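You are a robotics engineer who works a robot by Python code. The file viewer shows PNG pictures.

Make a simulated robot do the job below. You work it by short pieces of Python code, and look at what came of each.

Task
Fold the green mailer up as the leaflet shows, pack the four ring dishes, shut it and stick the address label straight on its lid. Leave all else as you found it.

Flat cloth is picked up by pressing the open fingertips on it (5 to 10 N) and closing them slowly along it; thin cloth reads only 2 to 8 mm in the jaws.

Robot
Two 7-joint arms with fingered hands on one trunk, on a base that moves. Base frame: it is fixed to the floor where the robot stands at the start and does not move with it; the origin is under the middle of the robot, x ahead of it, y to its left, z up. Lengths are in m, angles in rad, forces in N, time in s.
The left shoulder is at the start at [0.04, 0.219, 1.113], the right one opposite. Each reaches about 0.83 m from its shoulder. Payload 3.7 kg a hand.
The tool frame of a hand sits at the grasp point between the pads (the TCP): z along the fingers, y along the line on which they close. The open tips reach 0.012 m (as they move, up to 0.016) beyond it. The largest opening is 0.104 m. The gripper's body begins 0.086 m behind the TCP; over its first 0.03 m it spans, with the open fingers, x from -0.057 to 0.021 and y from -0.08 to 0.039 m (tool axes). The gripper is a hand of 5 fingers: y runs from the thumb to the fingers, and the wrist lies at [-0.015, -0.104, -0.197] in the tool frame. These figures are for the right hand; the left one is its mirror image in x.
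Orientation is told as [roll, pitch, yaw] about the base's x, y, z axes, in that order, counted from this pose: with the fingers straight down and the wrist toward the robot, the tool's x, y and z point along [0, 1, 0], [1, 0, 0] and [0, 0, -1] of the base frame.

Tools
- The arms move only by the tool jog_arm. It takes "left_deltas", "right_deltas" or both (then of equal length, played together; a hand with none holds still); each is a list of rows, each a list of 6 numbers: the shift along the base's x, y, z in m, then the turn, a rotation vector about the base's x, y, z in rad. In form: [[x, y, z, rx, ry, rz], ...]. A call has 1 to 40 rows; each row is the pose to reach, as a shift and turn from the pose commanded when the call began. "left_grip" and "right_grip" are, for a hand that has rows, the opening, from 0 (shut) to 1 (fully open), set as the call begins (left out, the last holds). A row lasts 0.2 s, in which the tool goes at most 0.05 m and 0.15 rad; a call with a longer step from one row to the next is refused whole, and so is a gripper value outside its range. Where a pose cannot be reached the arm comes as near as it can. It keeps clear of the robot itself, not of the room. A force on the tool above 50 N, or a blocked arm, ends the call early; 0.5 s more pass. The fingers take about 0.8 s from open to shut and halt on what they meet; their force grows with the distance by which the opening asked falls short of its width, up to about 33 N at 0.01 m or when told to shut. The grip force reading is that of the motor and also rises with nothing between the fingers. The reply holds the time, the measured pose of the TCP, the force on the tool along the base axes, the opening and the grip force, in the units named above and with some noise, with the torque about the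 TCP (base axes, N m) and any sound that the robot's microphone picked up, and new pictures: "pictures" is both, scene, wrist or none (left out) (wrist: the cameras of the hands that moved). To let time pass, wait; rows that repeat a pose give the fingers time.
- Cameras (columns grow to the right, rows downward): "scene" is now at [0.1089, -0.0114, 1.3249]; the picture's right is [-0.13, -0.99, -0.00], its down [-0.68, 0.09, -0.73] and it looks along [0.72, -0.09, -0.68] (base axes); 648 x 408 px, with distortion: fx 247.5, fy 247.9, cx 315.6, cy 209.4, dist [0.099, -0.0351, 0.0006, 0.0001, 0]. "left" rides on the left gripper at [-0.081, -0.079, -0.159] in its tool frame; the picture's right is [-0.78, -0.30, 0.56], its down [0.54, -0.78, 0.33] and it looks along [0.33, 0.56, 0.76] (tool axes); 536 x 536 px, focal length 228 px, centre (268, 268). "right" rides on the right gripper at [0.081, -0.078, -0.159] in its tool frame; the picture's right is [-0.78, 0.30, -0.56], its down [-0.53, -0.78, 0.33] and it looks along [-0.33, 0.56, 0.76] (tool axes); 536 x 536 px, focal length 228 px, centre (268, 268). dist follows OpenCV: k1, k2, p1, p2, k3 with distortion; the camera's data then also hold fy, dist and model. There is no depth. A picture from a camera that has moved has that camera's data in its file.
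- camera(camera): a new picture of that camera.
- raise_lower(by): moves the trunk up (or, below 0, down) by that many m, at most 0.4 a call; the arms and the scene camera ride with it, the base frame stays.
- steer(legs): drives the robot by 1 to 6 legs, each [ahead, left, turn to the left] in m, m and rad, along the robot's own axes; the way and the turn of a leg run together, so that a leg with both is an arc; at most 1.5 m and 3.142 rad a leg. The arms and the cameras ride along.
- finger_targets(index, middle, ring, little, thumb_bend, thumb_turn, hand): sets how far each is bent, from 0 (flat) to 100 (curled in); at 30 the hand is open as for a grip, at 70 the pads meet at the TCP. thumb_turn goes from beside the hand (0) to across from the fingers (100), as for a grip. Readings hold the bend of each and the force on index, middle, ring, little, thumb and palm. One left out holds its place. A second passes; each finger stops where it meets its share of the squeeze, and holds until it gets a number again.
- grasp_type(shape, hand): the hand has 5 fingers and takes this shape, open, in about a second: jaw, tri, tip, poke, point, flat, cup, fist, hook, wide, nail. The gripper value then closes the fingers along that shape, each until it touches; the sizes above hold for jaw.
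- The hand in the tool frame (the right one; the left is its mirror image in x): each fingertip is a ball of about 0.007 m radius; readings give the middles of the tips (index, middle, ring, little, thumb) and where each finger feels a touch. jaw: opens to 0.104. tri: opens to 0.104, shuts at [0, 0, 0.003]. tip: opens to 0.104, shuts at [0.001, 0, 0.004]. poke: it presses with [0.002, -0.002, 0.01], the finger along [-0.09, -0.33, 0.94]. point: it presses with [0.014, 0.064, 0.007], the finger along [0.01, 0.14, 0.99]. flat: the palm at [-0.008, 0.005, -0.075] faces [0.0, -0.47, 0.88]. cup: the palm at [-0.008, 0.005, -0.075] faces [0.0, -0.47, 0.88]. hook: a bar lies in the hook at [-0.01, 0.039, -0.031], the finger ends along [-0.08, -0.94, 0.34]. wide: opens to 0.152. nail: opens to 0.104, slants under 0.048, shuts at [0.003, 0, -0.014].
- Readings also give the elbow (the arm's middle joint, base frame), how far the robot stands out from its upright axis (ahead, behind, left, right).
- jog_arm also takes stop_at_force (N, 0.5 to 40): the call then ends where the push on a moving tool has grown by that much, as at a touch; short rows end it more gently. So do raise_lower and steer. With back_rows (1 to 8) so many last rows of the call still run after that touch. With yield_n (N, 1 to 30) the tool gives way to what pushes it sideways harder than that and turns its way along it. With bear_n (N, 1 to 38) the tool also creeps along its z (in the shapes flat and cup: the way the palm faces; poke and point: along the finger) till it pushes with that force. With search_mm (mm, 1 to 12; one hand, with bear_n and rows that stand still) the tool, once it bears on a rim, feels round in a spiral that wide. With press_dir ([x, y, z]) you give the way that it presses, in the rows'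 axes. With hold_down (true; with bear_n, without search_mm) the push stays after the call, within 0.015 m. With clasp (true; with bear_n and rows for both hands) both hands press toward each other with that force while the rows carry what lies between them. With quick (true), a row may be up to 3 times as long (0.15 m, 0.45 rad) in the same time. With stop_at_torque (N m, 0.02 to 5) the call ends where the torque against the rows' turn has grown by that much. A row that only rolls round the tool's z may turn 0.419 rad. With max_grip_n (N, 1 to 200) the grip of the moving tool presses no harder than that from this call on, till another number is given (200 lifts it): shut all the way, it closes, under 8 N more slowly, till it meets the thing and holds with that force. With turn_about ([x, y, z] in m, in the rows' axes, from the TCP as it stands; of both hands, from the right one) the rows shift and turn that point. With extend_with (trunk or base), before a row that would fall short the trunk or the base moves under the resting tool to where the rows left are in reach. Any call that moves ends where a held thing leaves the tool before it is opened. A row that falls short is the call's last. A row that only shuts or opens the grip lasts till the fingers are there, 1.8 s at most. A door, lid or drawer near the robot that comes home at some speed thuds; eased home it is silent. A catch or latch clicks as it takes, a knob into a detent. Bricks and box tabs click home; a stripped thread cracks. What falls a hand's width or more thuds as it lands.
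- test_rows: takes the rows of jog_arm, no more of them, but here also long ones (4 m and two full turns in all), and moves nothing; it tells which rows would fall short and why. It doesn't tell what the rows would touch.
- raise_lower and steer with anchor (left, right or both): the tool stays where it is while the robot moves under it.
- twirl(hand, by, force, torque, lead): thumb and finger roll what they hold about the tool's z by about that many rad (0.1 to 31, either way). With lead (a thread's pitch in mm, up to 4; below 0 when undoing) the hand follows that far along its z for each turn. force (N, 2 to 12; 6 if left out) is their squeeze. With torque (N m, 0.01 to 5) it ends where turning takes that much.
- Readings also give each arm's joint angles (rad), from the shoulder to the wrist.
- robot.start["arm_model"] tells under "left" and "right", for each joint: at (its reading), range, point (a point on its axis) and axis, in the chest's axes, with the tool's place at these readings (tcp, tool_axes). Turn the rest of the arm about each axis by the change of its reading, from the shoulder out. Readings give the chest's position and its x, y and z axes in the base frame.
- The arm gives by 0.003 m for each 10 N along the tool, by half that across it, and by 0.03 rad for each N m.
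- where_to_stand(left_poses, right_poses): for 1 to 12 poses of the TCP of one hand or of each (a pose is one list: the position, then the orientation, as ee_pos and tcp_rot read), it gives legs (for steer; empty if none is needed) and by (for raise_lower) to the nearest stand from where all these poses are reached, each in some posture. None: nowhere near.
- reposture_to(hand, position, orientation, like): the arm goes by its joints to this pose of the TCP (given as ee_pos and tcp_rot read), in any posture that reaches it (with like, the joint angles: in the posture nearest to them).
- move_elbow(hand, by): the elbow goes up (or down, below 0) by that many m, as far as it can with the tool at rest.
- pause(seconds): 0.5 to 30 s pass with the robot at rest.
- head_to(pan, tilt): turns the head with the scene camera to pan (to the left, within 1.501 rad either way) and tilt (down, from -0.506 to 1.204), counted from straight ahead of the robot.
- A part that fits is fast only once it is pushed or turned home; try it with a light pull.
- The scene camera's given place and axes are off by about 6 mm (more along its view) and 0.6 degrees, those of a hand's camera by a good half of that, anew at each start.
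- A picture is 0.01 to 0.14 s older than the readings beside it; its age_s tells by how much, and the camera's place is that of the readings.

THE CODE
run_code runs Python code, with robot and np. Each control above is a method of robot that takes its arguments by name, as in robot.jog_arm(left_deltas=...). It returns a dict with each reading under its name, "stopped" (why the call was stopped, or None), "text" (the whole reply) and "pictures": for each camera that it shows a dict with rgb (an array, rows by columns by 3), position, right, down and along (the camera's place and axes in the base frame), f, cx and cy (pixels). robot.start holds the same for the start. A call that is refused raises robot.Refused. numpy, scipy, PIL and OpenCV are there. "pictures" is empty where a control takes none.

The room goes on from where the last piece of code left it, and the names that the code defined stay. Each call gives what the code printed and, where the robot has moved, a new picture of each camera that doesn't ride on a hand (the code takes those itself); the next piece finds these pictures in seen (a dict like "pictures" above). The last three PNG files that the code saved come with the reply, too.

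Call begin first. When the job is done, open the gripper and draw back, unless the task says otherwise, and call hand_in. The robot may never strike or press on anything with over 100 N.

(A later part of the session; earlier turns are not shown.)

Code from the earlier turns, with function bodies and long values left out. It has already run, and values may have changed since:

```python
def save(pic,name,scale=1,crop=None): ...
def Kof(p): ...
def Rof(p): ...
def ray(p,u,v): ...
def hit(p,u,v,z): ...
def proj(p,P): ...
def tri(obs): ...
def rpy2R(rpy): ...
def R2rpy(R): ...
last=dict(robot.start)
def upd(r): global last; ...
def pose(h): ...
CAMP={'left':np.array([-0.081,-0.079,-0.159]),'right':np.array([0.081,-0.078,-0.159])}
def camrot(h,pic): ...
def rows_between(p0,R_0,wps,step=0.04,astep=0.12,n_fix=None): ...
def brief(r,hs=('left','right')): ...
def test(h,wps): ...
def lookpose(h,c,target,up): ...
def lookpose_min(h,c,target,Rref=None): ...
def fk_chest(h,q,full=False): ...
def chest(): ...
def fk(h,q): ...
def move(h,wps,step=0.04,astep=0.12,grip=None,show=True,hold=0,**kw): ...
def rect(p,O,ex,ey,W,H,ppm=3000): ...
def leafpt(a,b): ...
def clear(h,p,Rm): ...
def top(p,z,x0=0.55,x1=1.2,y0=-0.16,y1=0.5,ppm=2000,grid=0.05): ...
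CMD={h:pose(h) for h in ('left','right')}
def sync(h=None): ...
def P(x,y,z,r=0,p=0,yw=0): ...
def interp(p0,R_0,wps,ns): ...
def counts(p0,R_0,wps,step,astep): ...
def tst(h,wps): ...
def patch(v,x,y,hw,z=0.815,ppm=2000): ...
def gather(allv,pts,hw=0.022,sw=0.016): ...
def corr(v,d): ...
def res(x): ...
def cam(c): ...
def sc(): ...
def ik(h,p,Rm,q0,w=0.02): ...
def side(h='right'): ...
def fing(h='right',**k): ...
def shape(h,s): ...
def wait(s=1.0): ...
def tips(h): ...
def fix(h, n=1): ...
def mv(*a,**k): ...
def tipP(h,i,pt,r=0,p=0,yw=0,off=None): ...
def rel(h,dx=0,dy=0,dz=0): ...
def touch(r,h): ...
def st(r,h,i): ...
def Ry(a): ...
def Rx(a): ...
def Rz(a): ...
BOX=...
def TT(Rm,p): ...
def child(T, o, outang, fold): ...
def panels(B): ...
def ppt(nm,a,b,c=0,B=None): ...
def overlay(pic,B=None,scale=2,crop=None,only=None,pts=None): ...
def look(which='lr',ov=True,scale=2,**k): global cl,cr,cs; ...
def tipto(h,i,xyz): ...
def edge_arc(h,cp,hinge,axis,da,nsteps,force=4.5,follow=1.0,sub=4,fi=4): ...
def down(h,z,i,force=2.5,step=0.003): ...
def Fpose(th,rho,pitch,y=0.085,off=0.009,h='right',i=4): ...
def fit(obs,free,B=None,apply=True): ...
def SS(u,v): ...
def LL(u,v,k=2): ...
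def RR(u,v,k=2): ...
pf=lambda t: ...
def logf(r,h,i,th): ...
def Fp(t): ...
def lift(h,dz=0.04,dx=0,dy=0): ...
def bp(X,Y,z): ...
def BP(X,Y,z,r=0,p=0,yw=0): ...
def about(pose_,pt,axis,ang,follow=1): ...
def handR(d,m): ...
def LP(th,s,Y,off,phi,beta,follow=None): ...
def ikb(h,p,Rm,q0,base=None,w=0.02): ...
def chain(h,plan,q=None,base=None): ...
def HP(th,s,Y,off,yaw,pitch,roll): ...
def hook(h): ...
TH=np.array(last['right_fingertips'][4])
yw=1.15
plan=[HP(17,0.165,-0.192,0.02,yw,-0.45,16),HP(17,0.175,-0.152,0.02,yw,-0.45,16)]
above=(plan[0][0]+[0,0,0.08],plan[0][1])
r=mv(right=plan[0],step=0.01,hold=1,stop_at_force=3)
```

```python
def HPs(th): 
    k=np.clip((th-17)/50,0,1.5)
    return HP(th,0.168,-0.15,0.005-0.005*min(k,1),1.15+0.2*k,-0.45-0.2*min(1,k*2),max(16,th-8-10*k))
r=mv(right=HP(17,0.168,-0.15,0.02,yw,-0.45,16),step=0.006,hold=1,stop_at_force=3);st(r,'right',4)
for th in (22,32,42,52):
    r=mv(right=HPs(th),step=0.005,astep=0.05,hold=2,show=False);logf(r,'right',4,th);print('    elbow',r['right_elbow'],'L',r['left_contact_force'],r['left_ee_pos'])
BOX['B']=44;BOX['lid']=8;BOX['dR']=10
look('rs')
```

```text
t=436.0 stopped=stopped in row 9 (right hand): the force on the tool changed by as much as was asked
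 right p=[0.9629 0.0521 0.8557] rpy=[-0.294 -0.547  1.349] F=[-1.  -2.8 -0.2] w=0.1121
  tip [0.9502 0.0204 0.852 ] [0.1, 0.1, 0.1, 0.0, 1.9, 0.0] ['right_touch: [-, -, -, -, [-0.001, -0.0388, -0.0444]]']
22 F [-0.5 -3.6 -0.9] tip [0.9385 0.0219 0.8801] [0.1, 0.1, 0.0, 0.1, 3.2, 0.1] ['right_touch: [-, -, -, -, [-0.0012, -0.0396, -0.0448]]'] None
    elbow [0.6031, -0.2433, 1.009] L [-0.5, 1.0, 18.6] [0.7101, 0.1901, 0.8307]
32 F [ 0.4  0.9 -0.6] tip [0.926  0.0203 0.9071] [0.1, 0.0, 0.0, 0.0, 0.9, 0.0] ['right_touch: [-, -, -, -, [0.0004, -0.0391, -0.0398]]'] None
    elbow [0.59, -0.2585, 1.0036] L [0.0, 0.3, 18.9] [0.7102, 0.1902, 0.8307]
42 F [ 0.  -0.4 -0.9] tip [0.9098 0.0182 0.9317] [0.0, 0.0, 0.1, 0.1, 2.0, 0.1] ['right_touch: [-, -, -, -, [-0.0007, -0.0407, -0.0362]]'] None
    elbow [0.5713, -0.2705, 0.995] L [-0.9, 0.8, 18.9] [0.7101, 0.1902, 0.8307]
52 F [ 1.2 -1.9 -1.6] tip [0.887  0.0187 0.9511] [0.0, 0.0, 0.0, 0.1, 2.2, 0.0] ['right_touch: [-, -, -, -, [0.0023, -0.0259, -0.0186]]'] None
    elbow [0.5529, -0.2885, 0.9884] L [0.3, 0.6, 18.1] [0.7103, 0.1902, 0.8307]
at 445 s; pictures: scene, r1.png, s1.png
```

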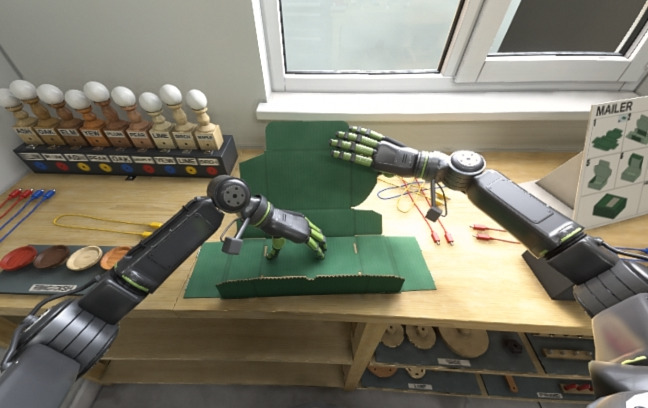

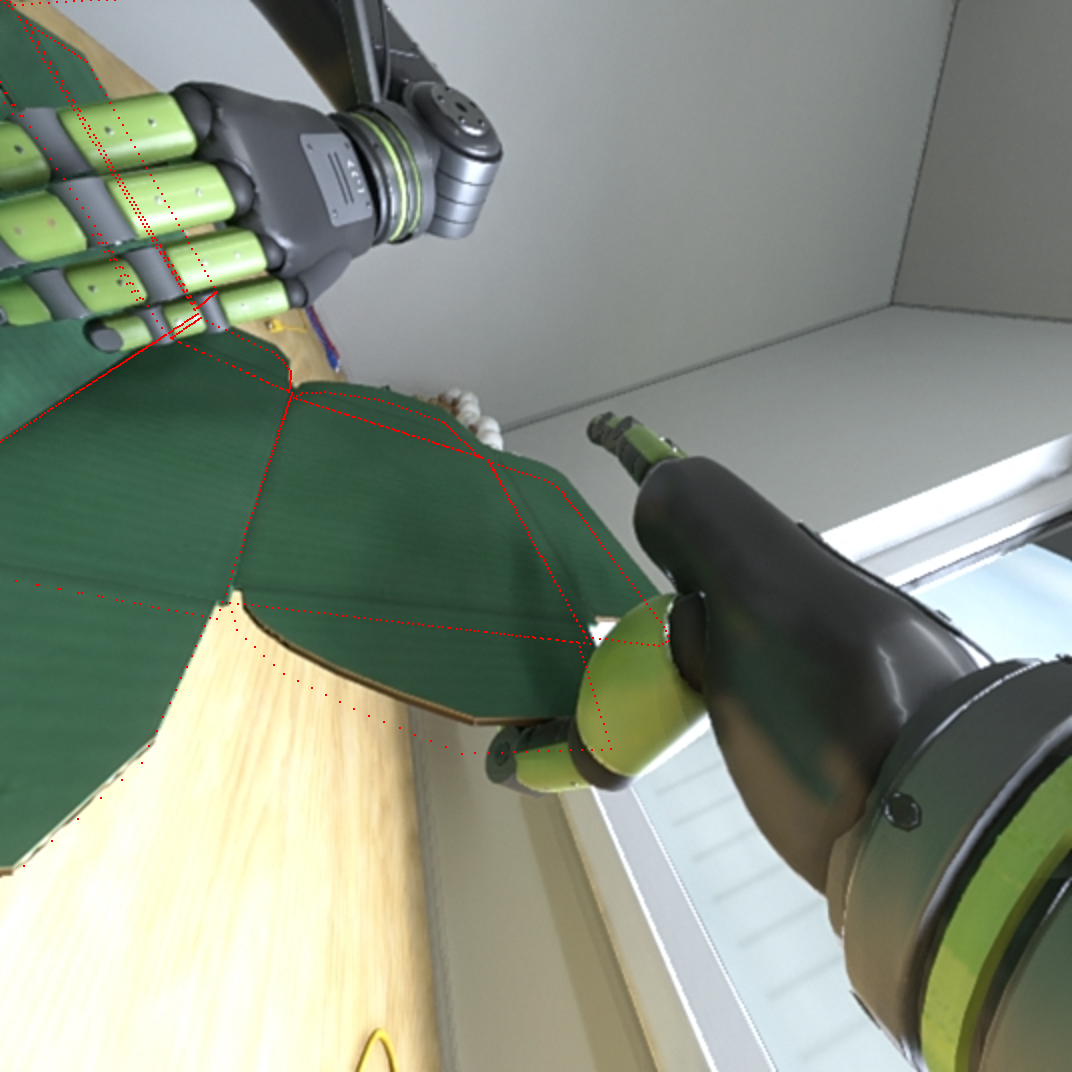

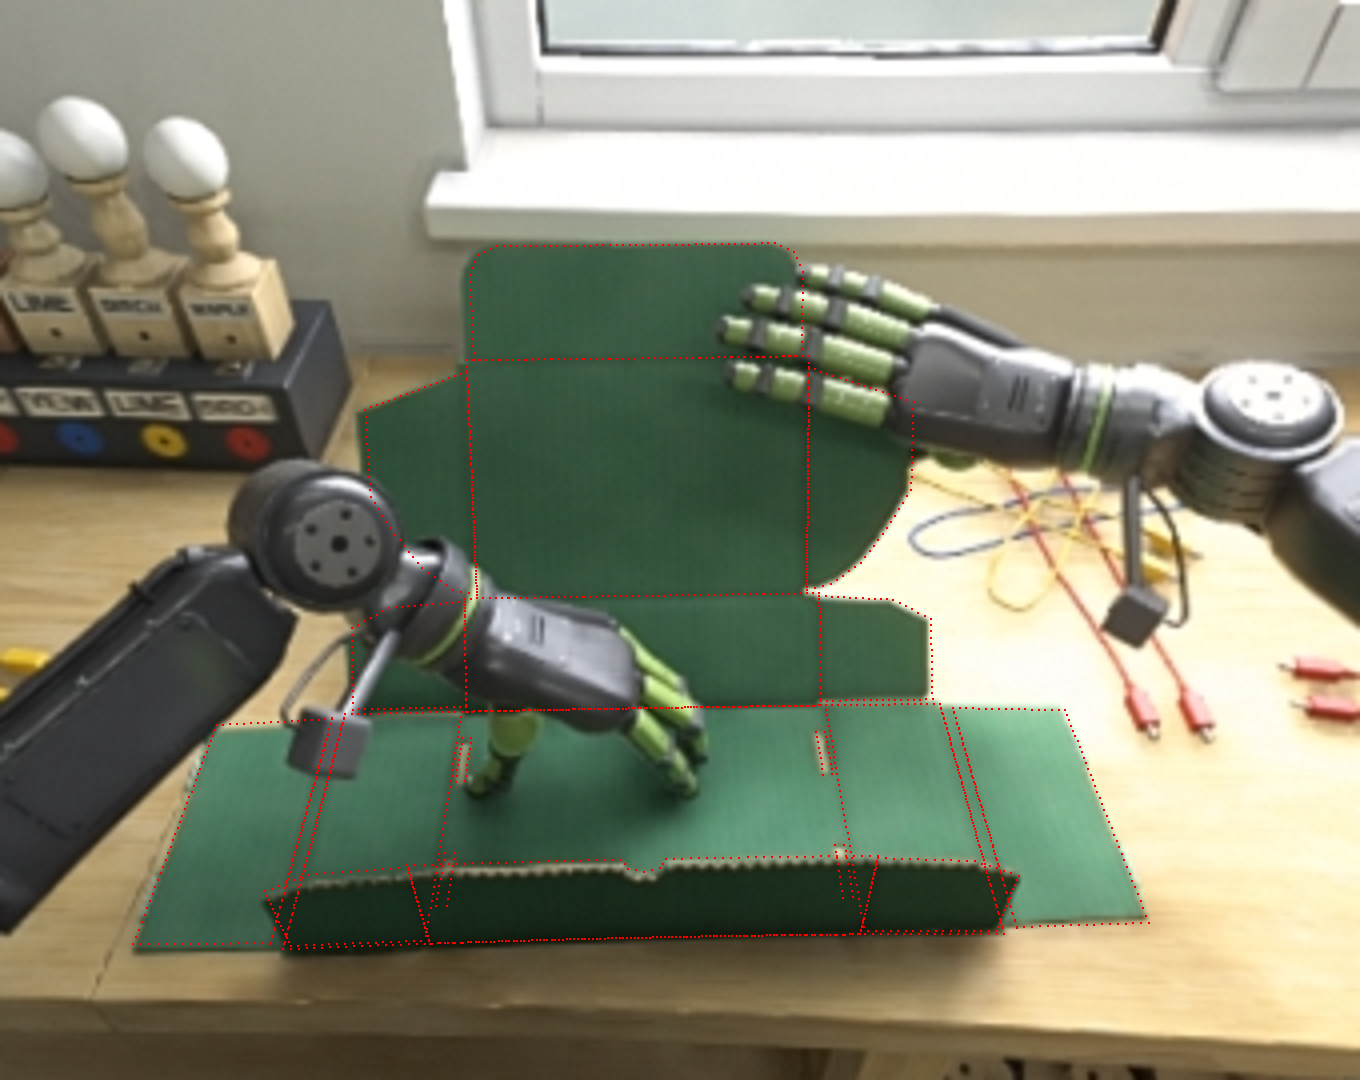

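```python
for th in (62,72,82):
    r=mv(right=HPs(th),step=0.005,astep=0.05,hold=2,show=False);logf(r,'right',4,th);print('    elbow',r['right_elbow'],'L',r['left_contact_force'],r['left_ee_pos'],r['right_joint angles'])
BOX['B']=76;BOX['lid']=8;BOX['dR']=13
look('rs')
tst('right',[HPs(t) for t in (92,102,112,122,130)])
```

```text
62 F [ 1.3 -1.5 -2.5] tip [0.8612 0.0165 0.9682] [0.0, 0.0, 0.0, 0.0, 2.3, 0.0] ['right_touch: [-, -, -, -, [0.0028, -0.0263, -0.0187]]'] None
    elbow [0.5324, -0.3054, 0.9892] L [-0.1, 1.0, 18.6] [0.7102, 0.1902, 0.8307] [0.574, 0.998, -0.525, 1.649, 2.45, -0.693, -2.063]
72 F [ 0.5 -1.6 -0.4] tip [0.8344 0.014  0.9802] [0.0, 0.1, 0.0, 0.1, 2.3, 0.0] ['right_touch: [-, -, -, -, [0.0031, -0.026, -0.0192]]'] None
    elbow [0.5113, -0.318, 0.9858] L [0.4, -0.4, 17.6] [0.7105, 0.1902, 0.8308] [0.438, 1.044, -0.415, 1.787, 2.454, -0.66, -2.183]
82 F [ 1.6 -0.9 -0.4] tip [0.8039 0.0129 0.9854] [0.0, 0.0, 0.0, 0.1, 2.0, 0.0] ['right_touch: [-, -, -, -, [0.004, -0.0256, -0.0194]]'] None
    elbow [0.485, -0.3272, 0.9812] L [-0.4, 0.4, 18.3] [0.7101, 0.19, 0.8304] [0.272, 1.058, -0.269, 1.908, 2.445, -0.656, -2.311]
every row is in reach
at 451 s; pictures: scene, r1.png, s1.png
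```

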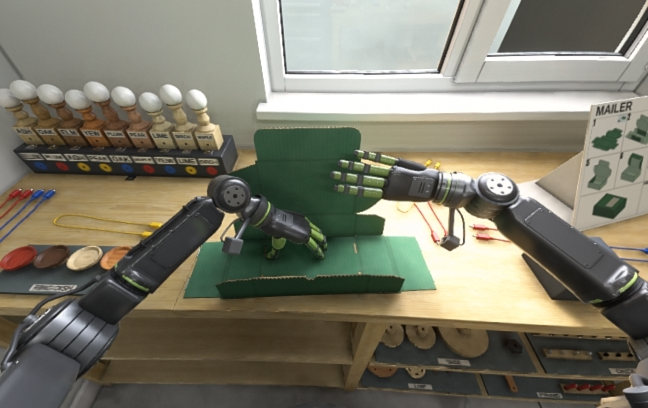

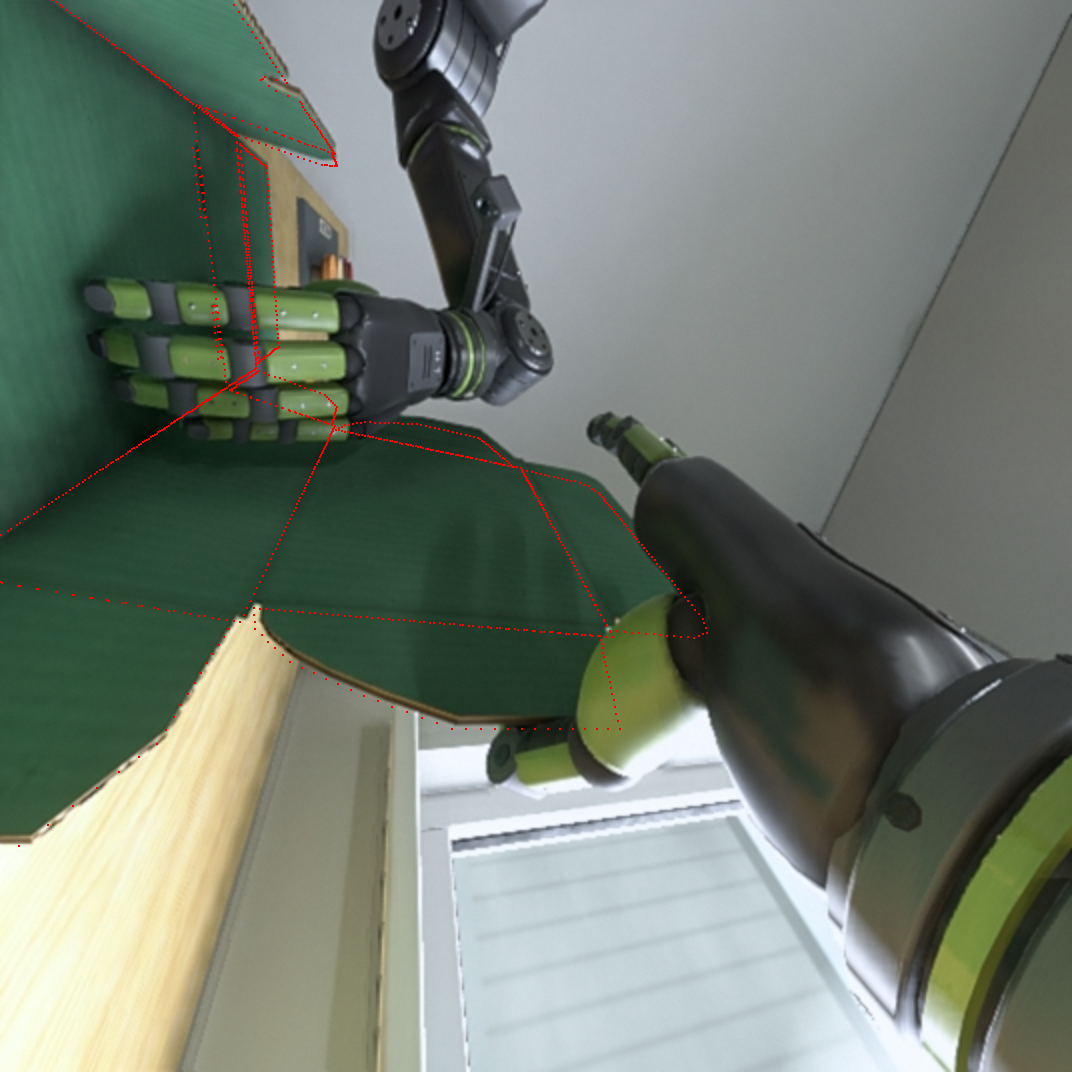

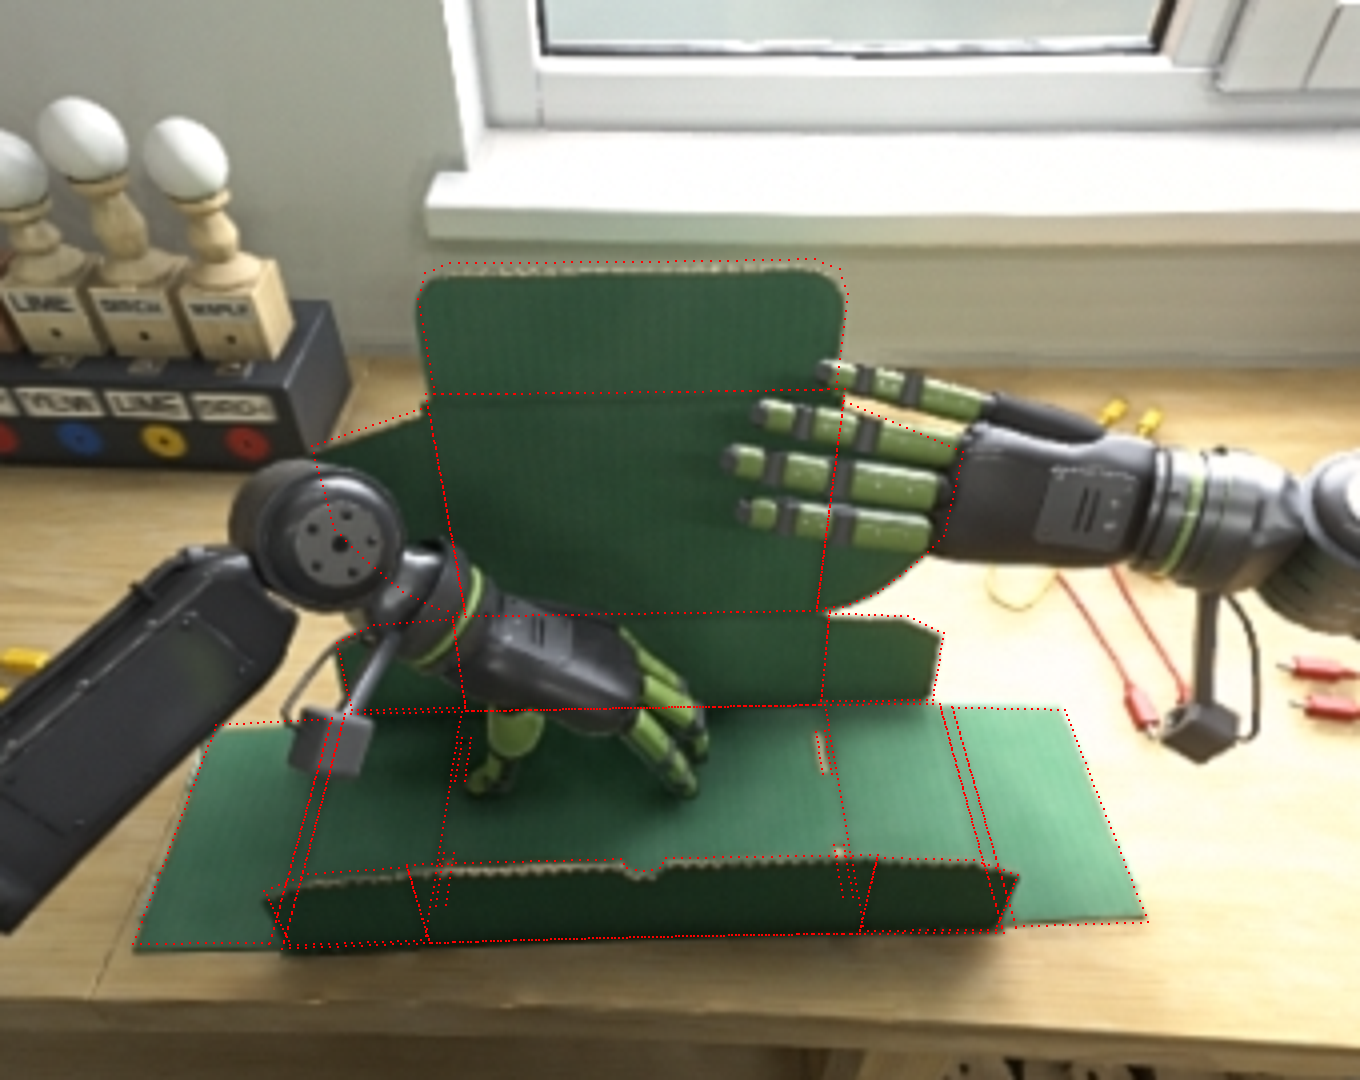

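```python
mv(right=[HPs(t) for t in (72,62,52,45)],step=0.008,astep=0.06,hold=1,show=False);st(last,'right',4)
lift('left',0.06)
mv(left=BP(-0.012,0.12,0.94,0,0,-1.3),lg=0.75,show=False)
mv(left=[BP(-0.012,0.233,0.92,0,-0.02,-0.8),BP(-0.012,0.233,0.855,0,-0.02,-0.8)],hold=2,show=False);fix('left')
down('left',0.815,1,3)
r=mv(left=CMD['left'],hold=10,bear_n=24,hold_down=True);st(r,'left',4);print(tips('left'),r['left_elbow'])
BOX.update(B=50,lid=0,dR=0)
look('rs')
```

```text
tip [0.9019 0.0202 0.9393] [0.0, 0.0, 0.0, 0.1, 1.1, 0.1] ['right_touch: [-, -, -, -, [-0.0006, -0.0403, -0.0383]]']
  tip [0.7125 0.3636 0.8313] [0.1, 0.0, 0.0, 0.0, 0.4, 0.0] ['left_touch: [-, -, -, -, [-0.0043, -0.053, 0.0109]]']
t=465.4 stopped=None
 left p=[0.6722 0.3853 0.8344] rpy=[ 0.012 -0.015 -0.745] F=[-1.1 -0.5 24.5] w=0.0817
  tip [0.6363 0.419  0.831 ] [0.1, 6.1, 0.0, 0.1, 18.0, 0.0] ['left_touch: [-, [0.01, 0.0465, 0.0124], -, -, [-0.0031, -0.0552, 0.0102]]']
[[0.7001 0.351  0.8306]
 [0.7127 0.3635 0.8314]
 [0.7248 0.3736 0.8359]
 [0.7343 0.3856 0.8484]
 [0.6363 0.419  0.831 ]] [0.3481, 0.5977, 0.962]
at 465 s; pictures: scene, r1.png, s1.png
```

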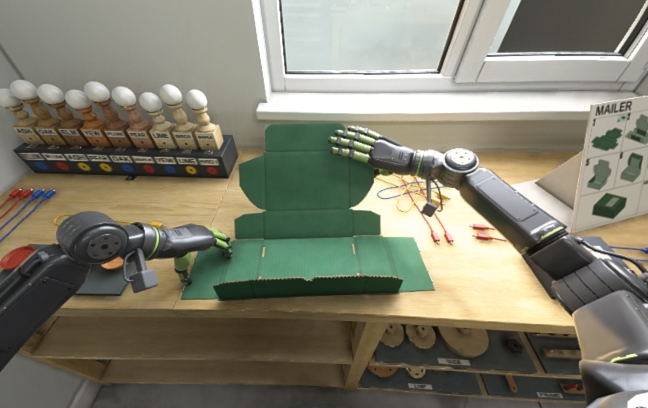

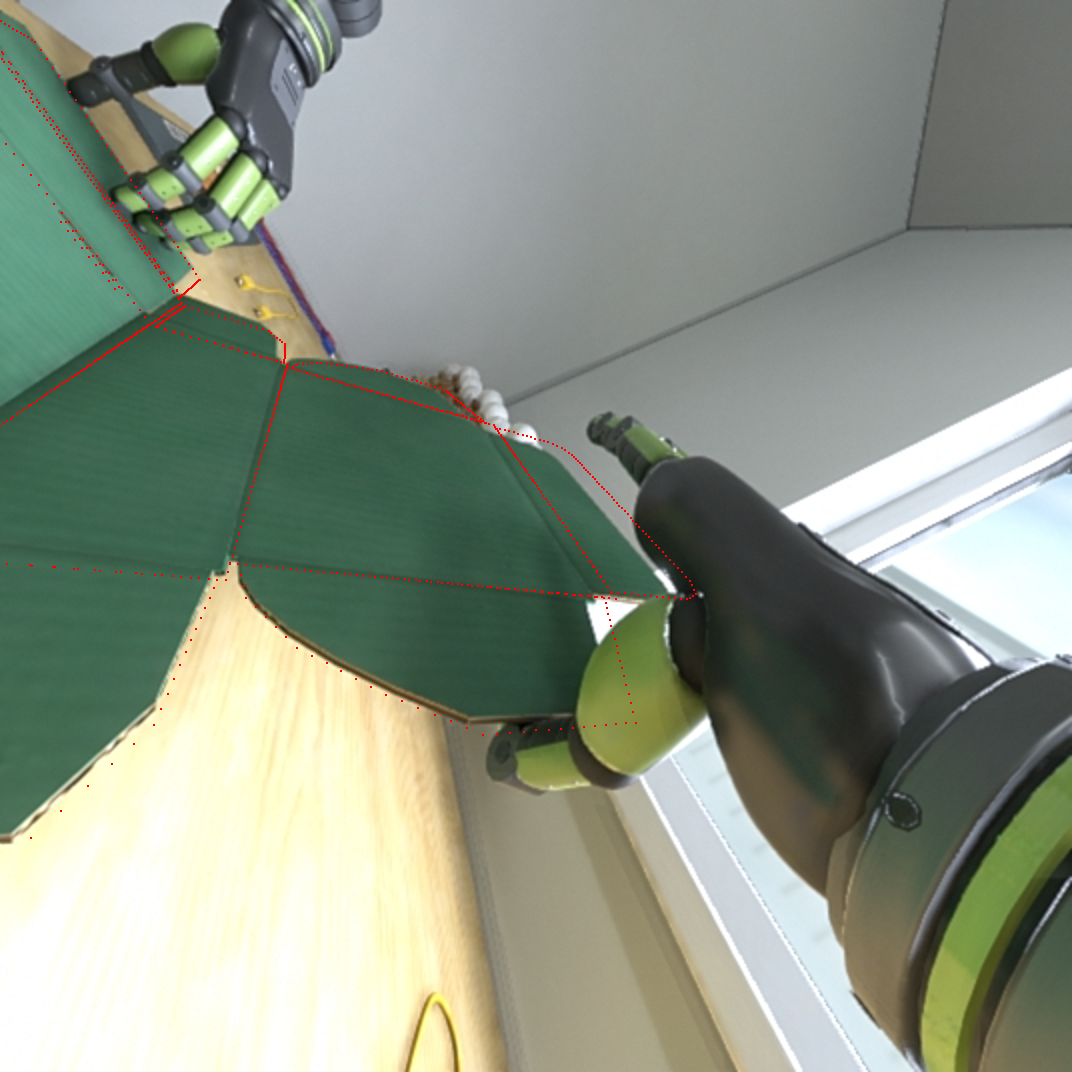

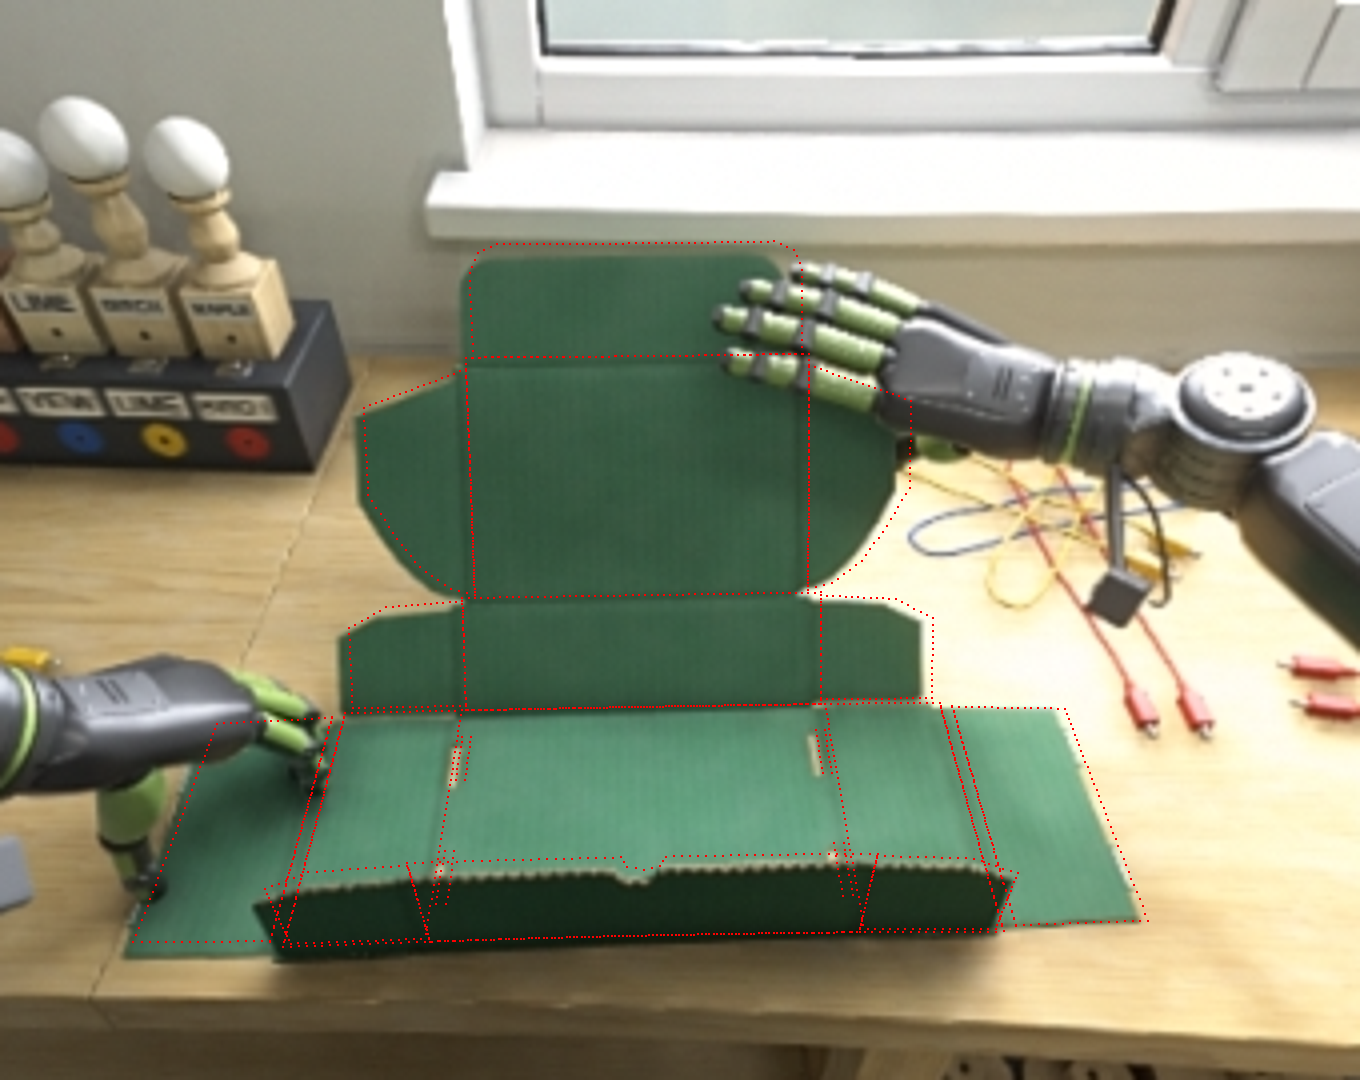

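```python
BOX.update(x=0.693,y=0.161,yaw=0.066)
mv(right=[HPs(t) for t in (55,65,75,85)],step=0.006,astep=0.05,show=False)
for th in (95,105):
    r=mv(right=HPs(th),step=0.005,astep=0.05,hold=2,show=False);logf(r,'right',4,th);print('    elbow',r['right_elbow'],'L',r['left_contact_force'],r['left_torque'])
BOX.update(B=99,lid=9,dR=13)
look('rs')
```

```text
95 F [ 1.5 -2.   0.3] tip [0.7642 0.0157 0.9882] [0.0, 0.0, 0.0, 0.1, 2.0, 0.0] ['right_touch: [-, -, -, -, [-0.001, -0.0404, -0.0352]]'] None
    elbow [0.4462, -0.3299, 0.9549] L [-1.3, 1.5, 23.4] [0.23, 0.45, -0.03]
105 F [ 1.  -1.4  0.5] tip [0.7355 0.0128 0.9847] [0.1, 0.0, 0.0, 0.0, 1.2, 0.1] ['right_touch: [-, -, -, -, [0.0036, -0.026, -0.0193]]'] None
    elbow [0.4099, -0.3117, 0.9199] L [-1.5, 2.1, 23.8] [0.3, 0.49, -0.05]
at 475 s; pictures: scene, r1.png, s1.png
```

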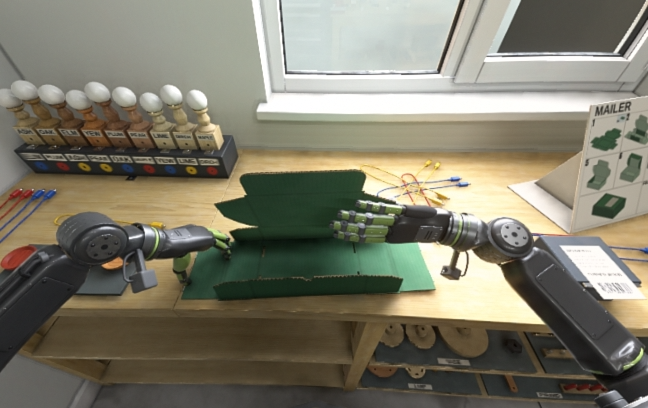

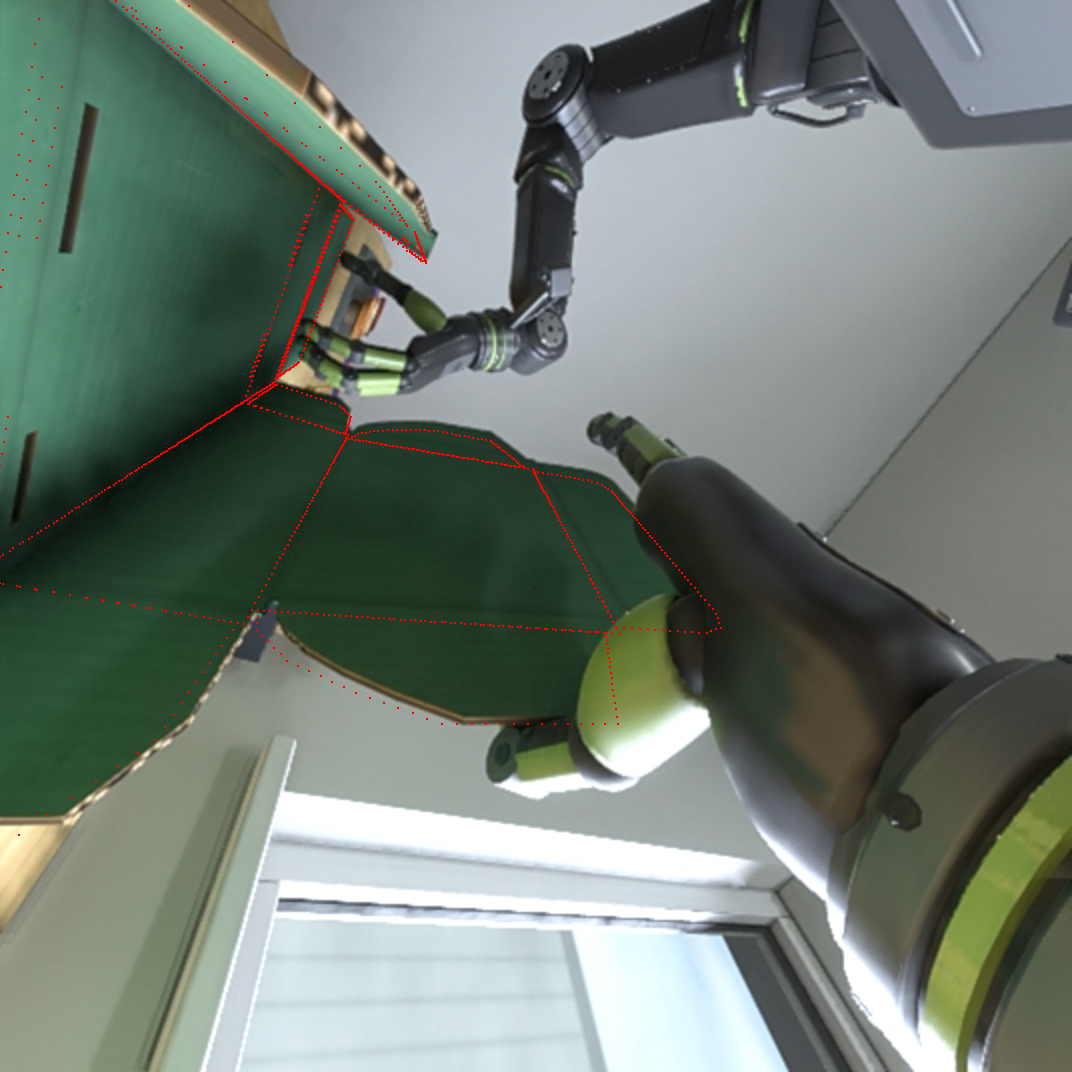

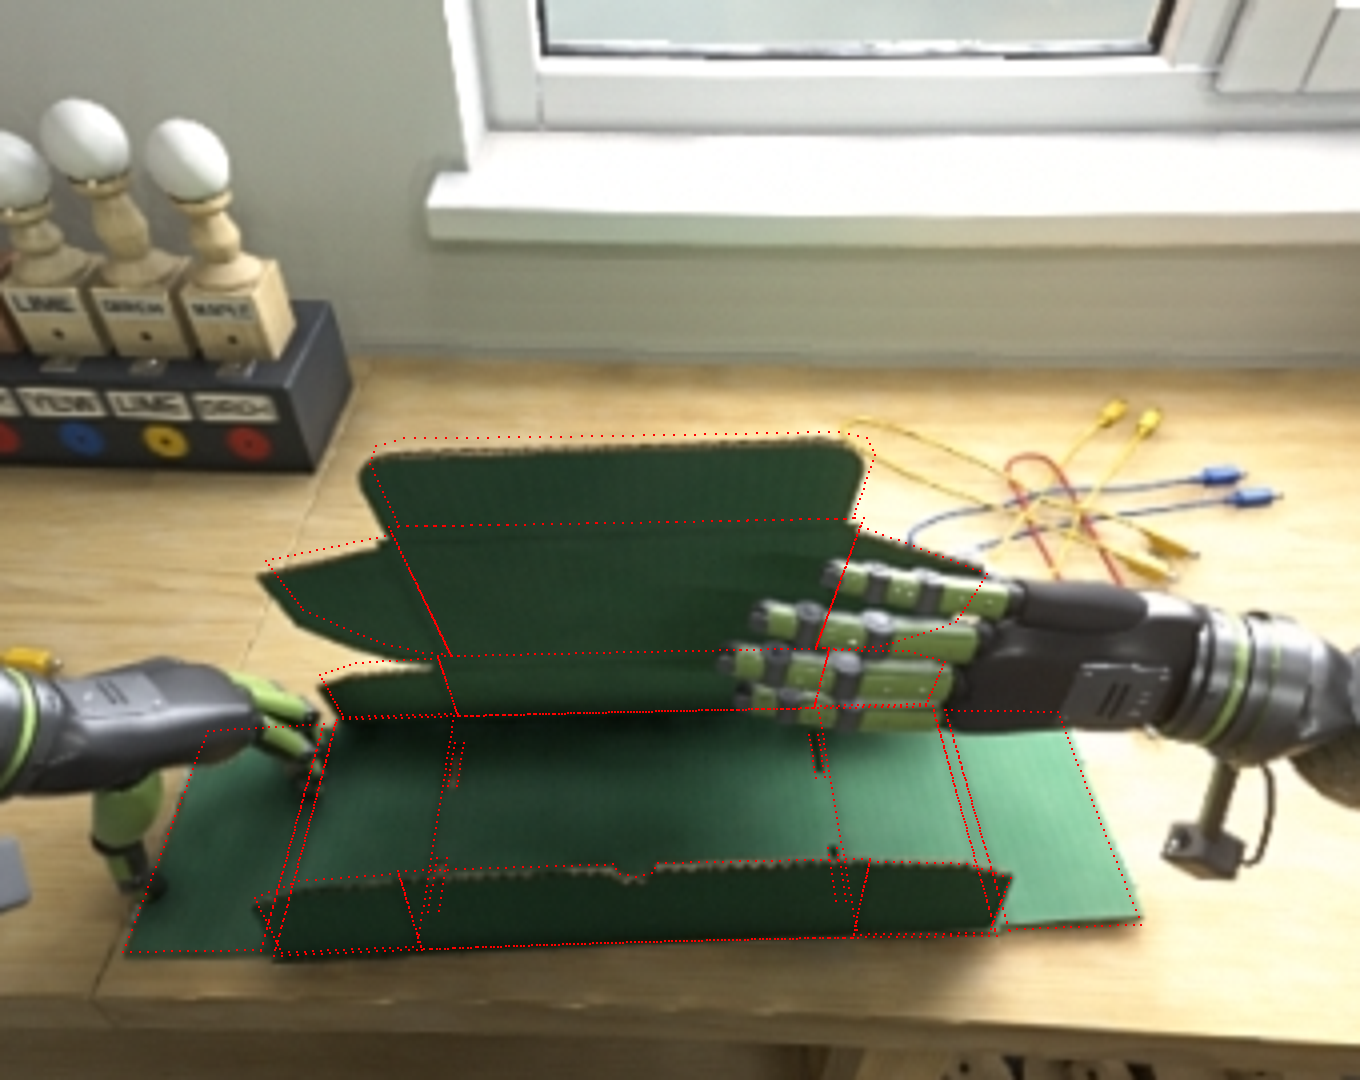

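```python
fin=[HP(112,0.168,-0.15,0,1.47,-0.68,86),HP(119,0.168,-0.15,0,1.5,-0.72,89),HP(125,0.168,-0.15,0,1.52,-0.75,92)]
for p,Rm in fin: print('cam',p+Rm@CAMP['right'],'wrist',p+Rm@[-0.015,-0.104,-0.197])
if min((p+Rm@CAMP['right'])[2] for p,Rm in fin)>0.865:
    for w in fin:
        r=mv(right=w,step=0.005,astep=0.05,hold=2,show=False,stop_at_force=5);logf(r,'right',4,0);print('    elbow',r['right_elbow'],'L',r['left_contact_force'],r['left_torque'])
    BOX.update(B=119,lid=9,dR=13)
look('rs')
```

```text
cam [ 0.6369 -0.1105  0.8901] wrist [ 0.6334 -0.1656  0.9826]
cam [ 0.6286 -0.1169  0.88  ] wrist [ 0.622  -0.17    0.9736]
cam [ 0.6225 -0.1214  0.8692] wrist [ 0.6123 -0.1731  0.9632]
0 F [ 1.7 -0.4 -0.9] tip [0.7162 0.0117 0.978 ] [0.0, 0.1, 0.1, 0.0, 1.2, 0.0] ['right_touch: [-, -, -, -, [0.0039, -0.0261, -0.0195]]'] None
    elbow [0.3838, -0.2928, 0.9004] L [-0.8, 0.6, 22.7] [0.22, 0.48, -0.05]
0 F [ 1.5 -0.6  0.2] tip [0.6974 0.0111 0.9682] [0.0, 0.0, 0.1, 0.0, 1.0, 0.1] ['right_touch: [-, -, -, -, [0.0049, -0.0261, -0.0179]]'] None
    elbow [0.367, -0.2856, 0.8853] L [-0.4, 1.5, 22.8] [0.28, 0.46, -0.03]
0 F [ 0.3 -0.7  0.2] tip [0.6831 0.01   0.9589] [0.1, 0.1, 0.0, 0.1, 1.2, 0.0] ['right_touch: [-, -, -, -, [0.0044, -0.0253, -0.0177]]'] None
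    elbow [0.3534, -0.2759, 0.8799] L [-1.1, 1.7, 23.1] [0.31, 0.48, -0.07]
at 480 s; pictures: scene, r1.png, s1.png
```

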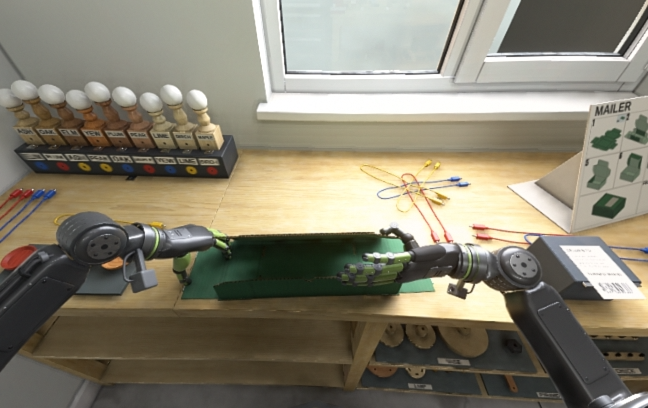

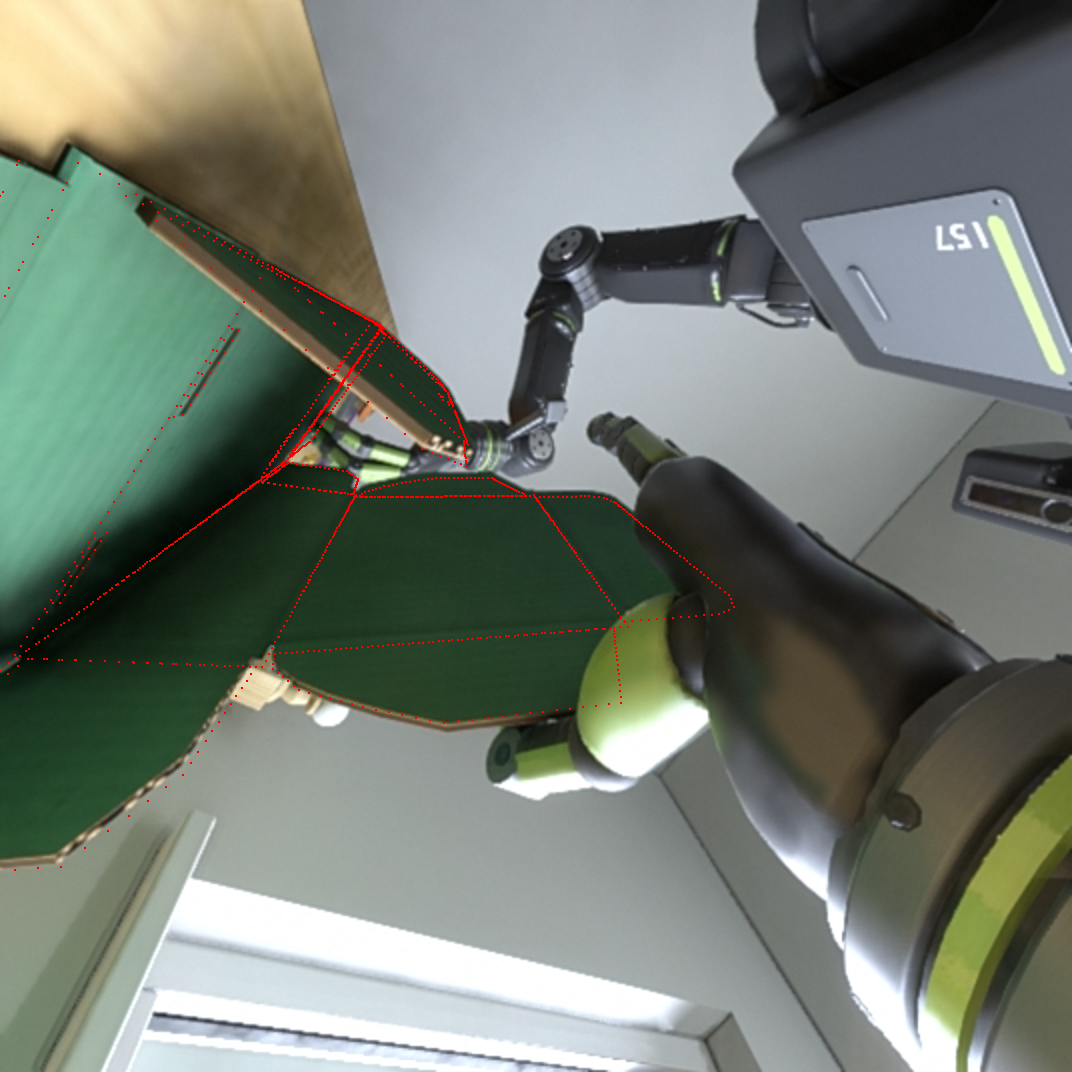

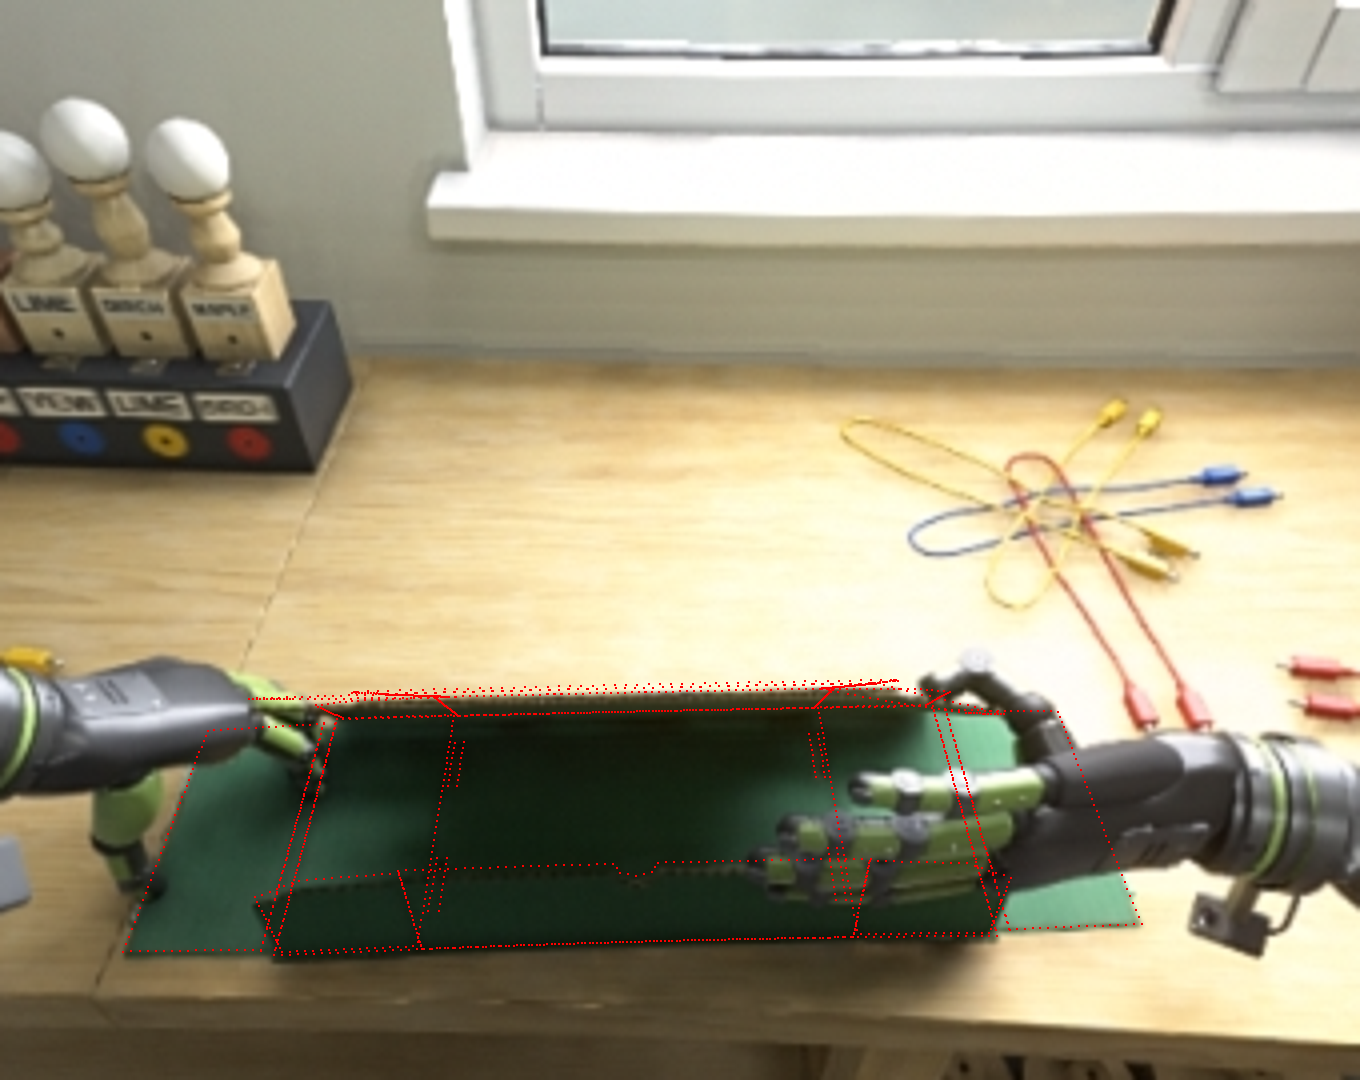

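```python
wait(2)
mv(right=[fin[1],fin[0],HPs(105),HPs(95),HP(86,0.168,-0.155,0.003,1.42,-0.65,66)],step=0.008,astep=0.05,hold=2,show=False);st(last,'right',4)
mv(right=HP(86,0.168,-0.23,0.003,1.42,-0.65,66),step=0.01,hold=2,show=False)
BOX.update(B=91,lid=0,dR=0)
look('rs')
```

```text
tip [0.7932 0.0123 0.9895] [0.0, 0.0, 0.0, 0.0, 0.0, 0.1] []
at 488 s; pictures: scene, r1.png, s1.png
```

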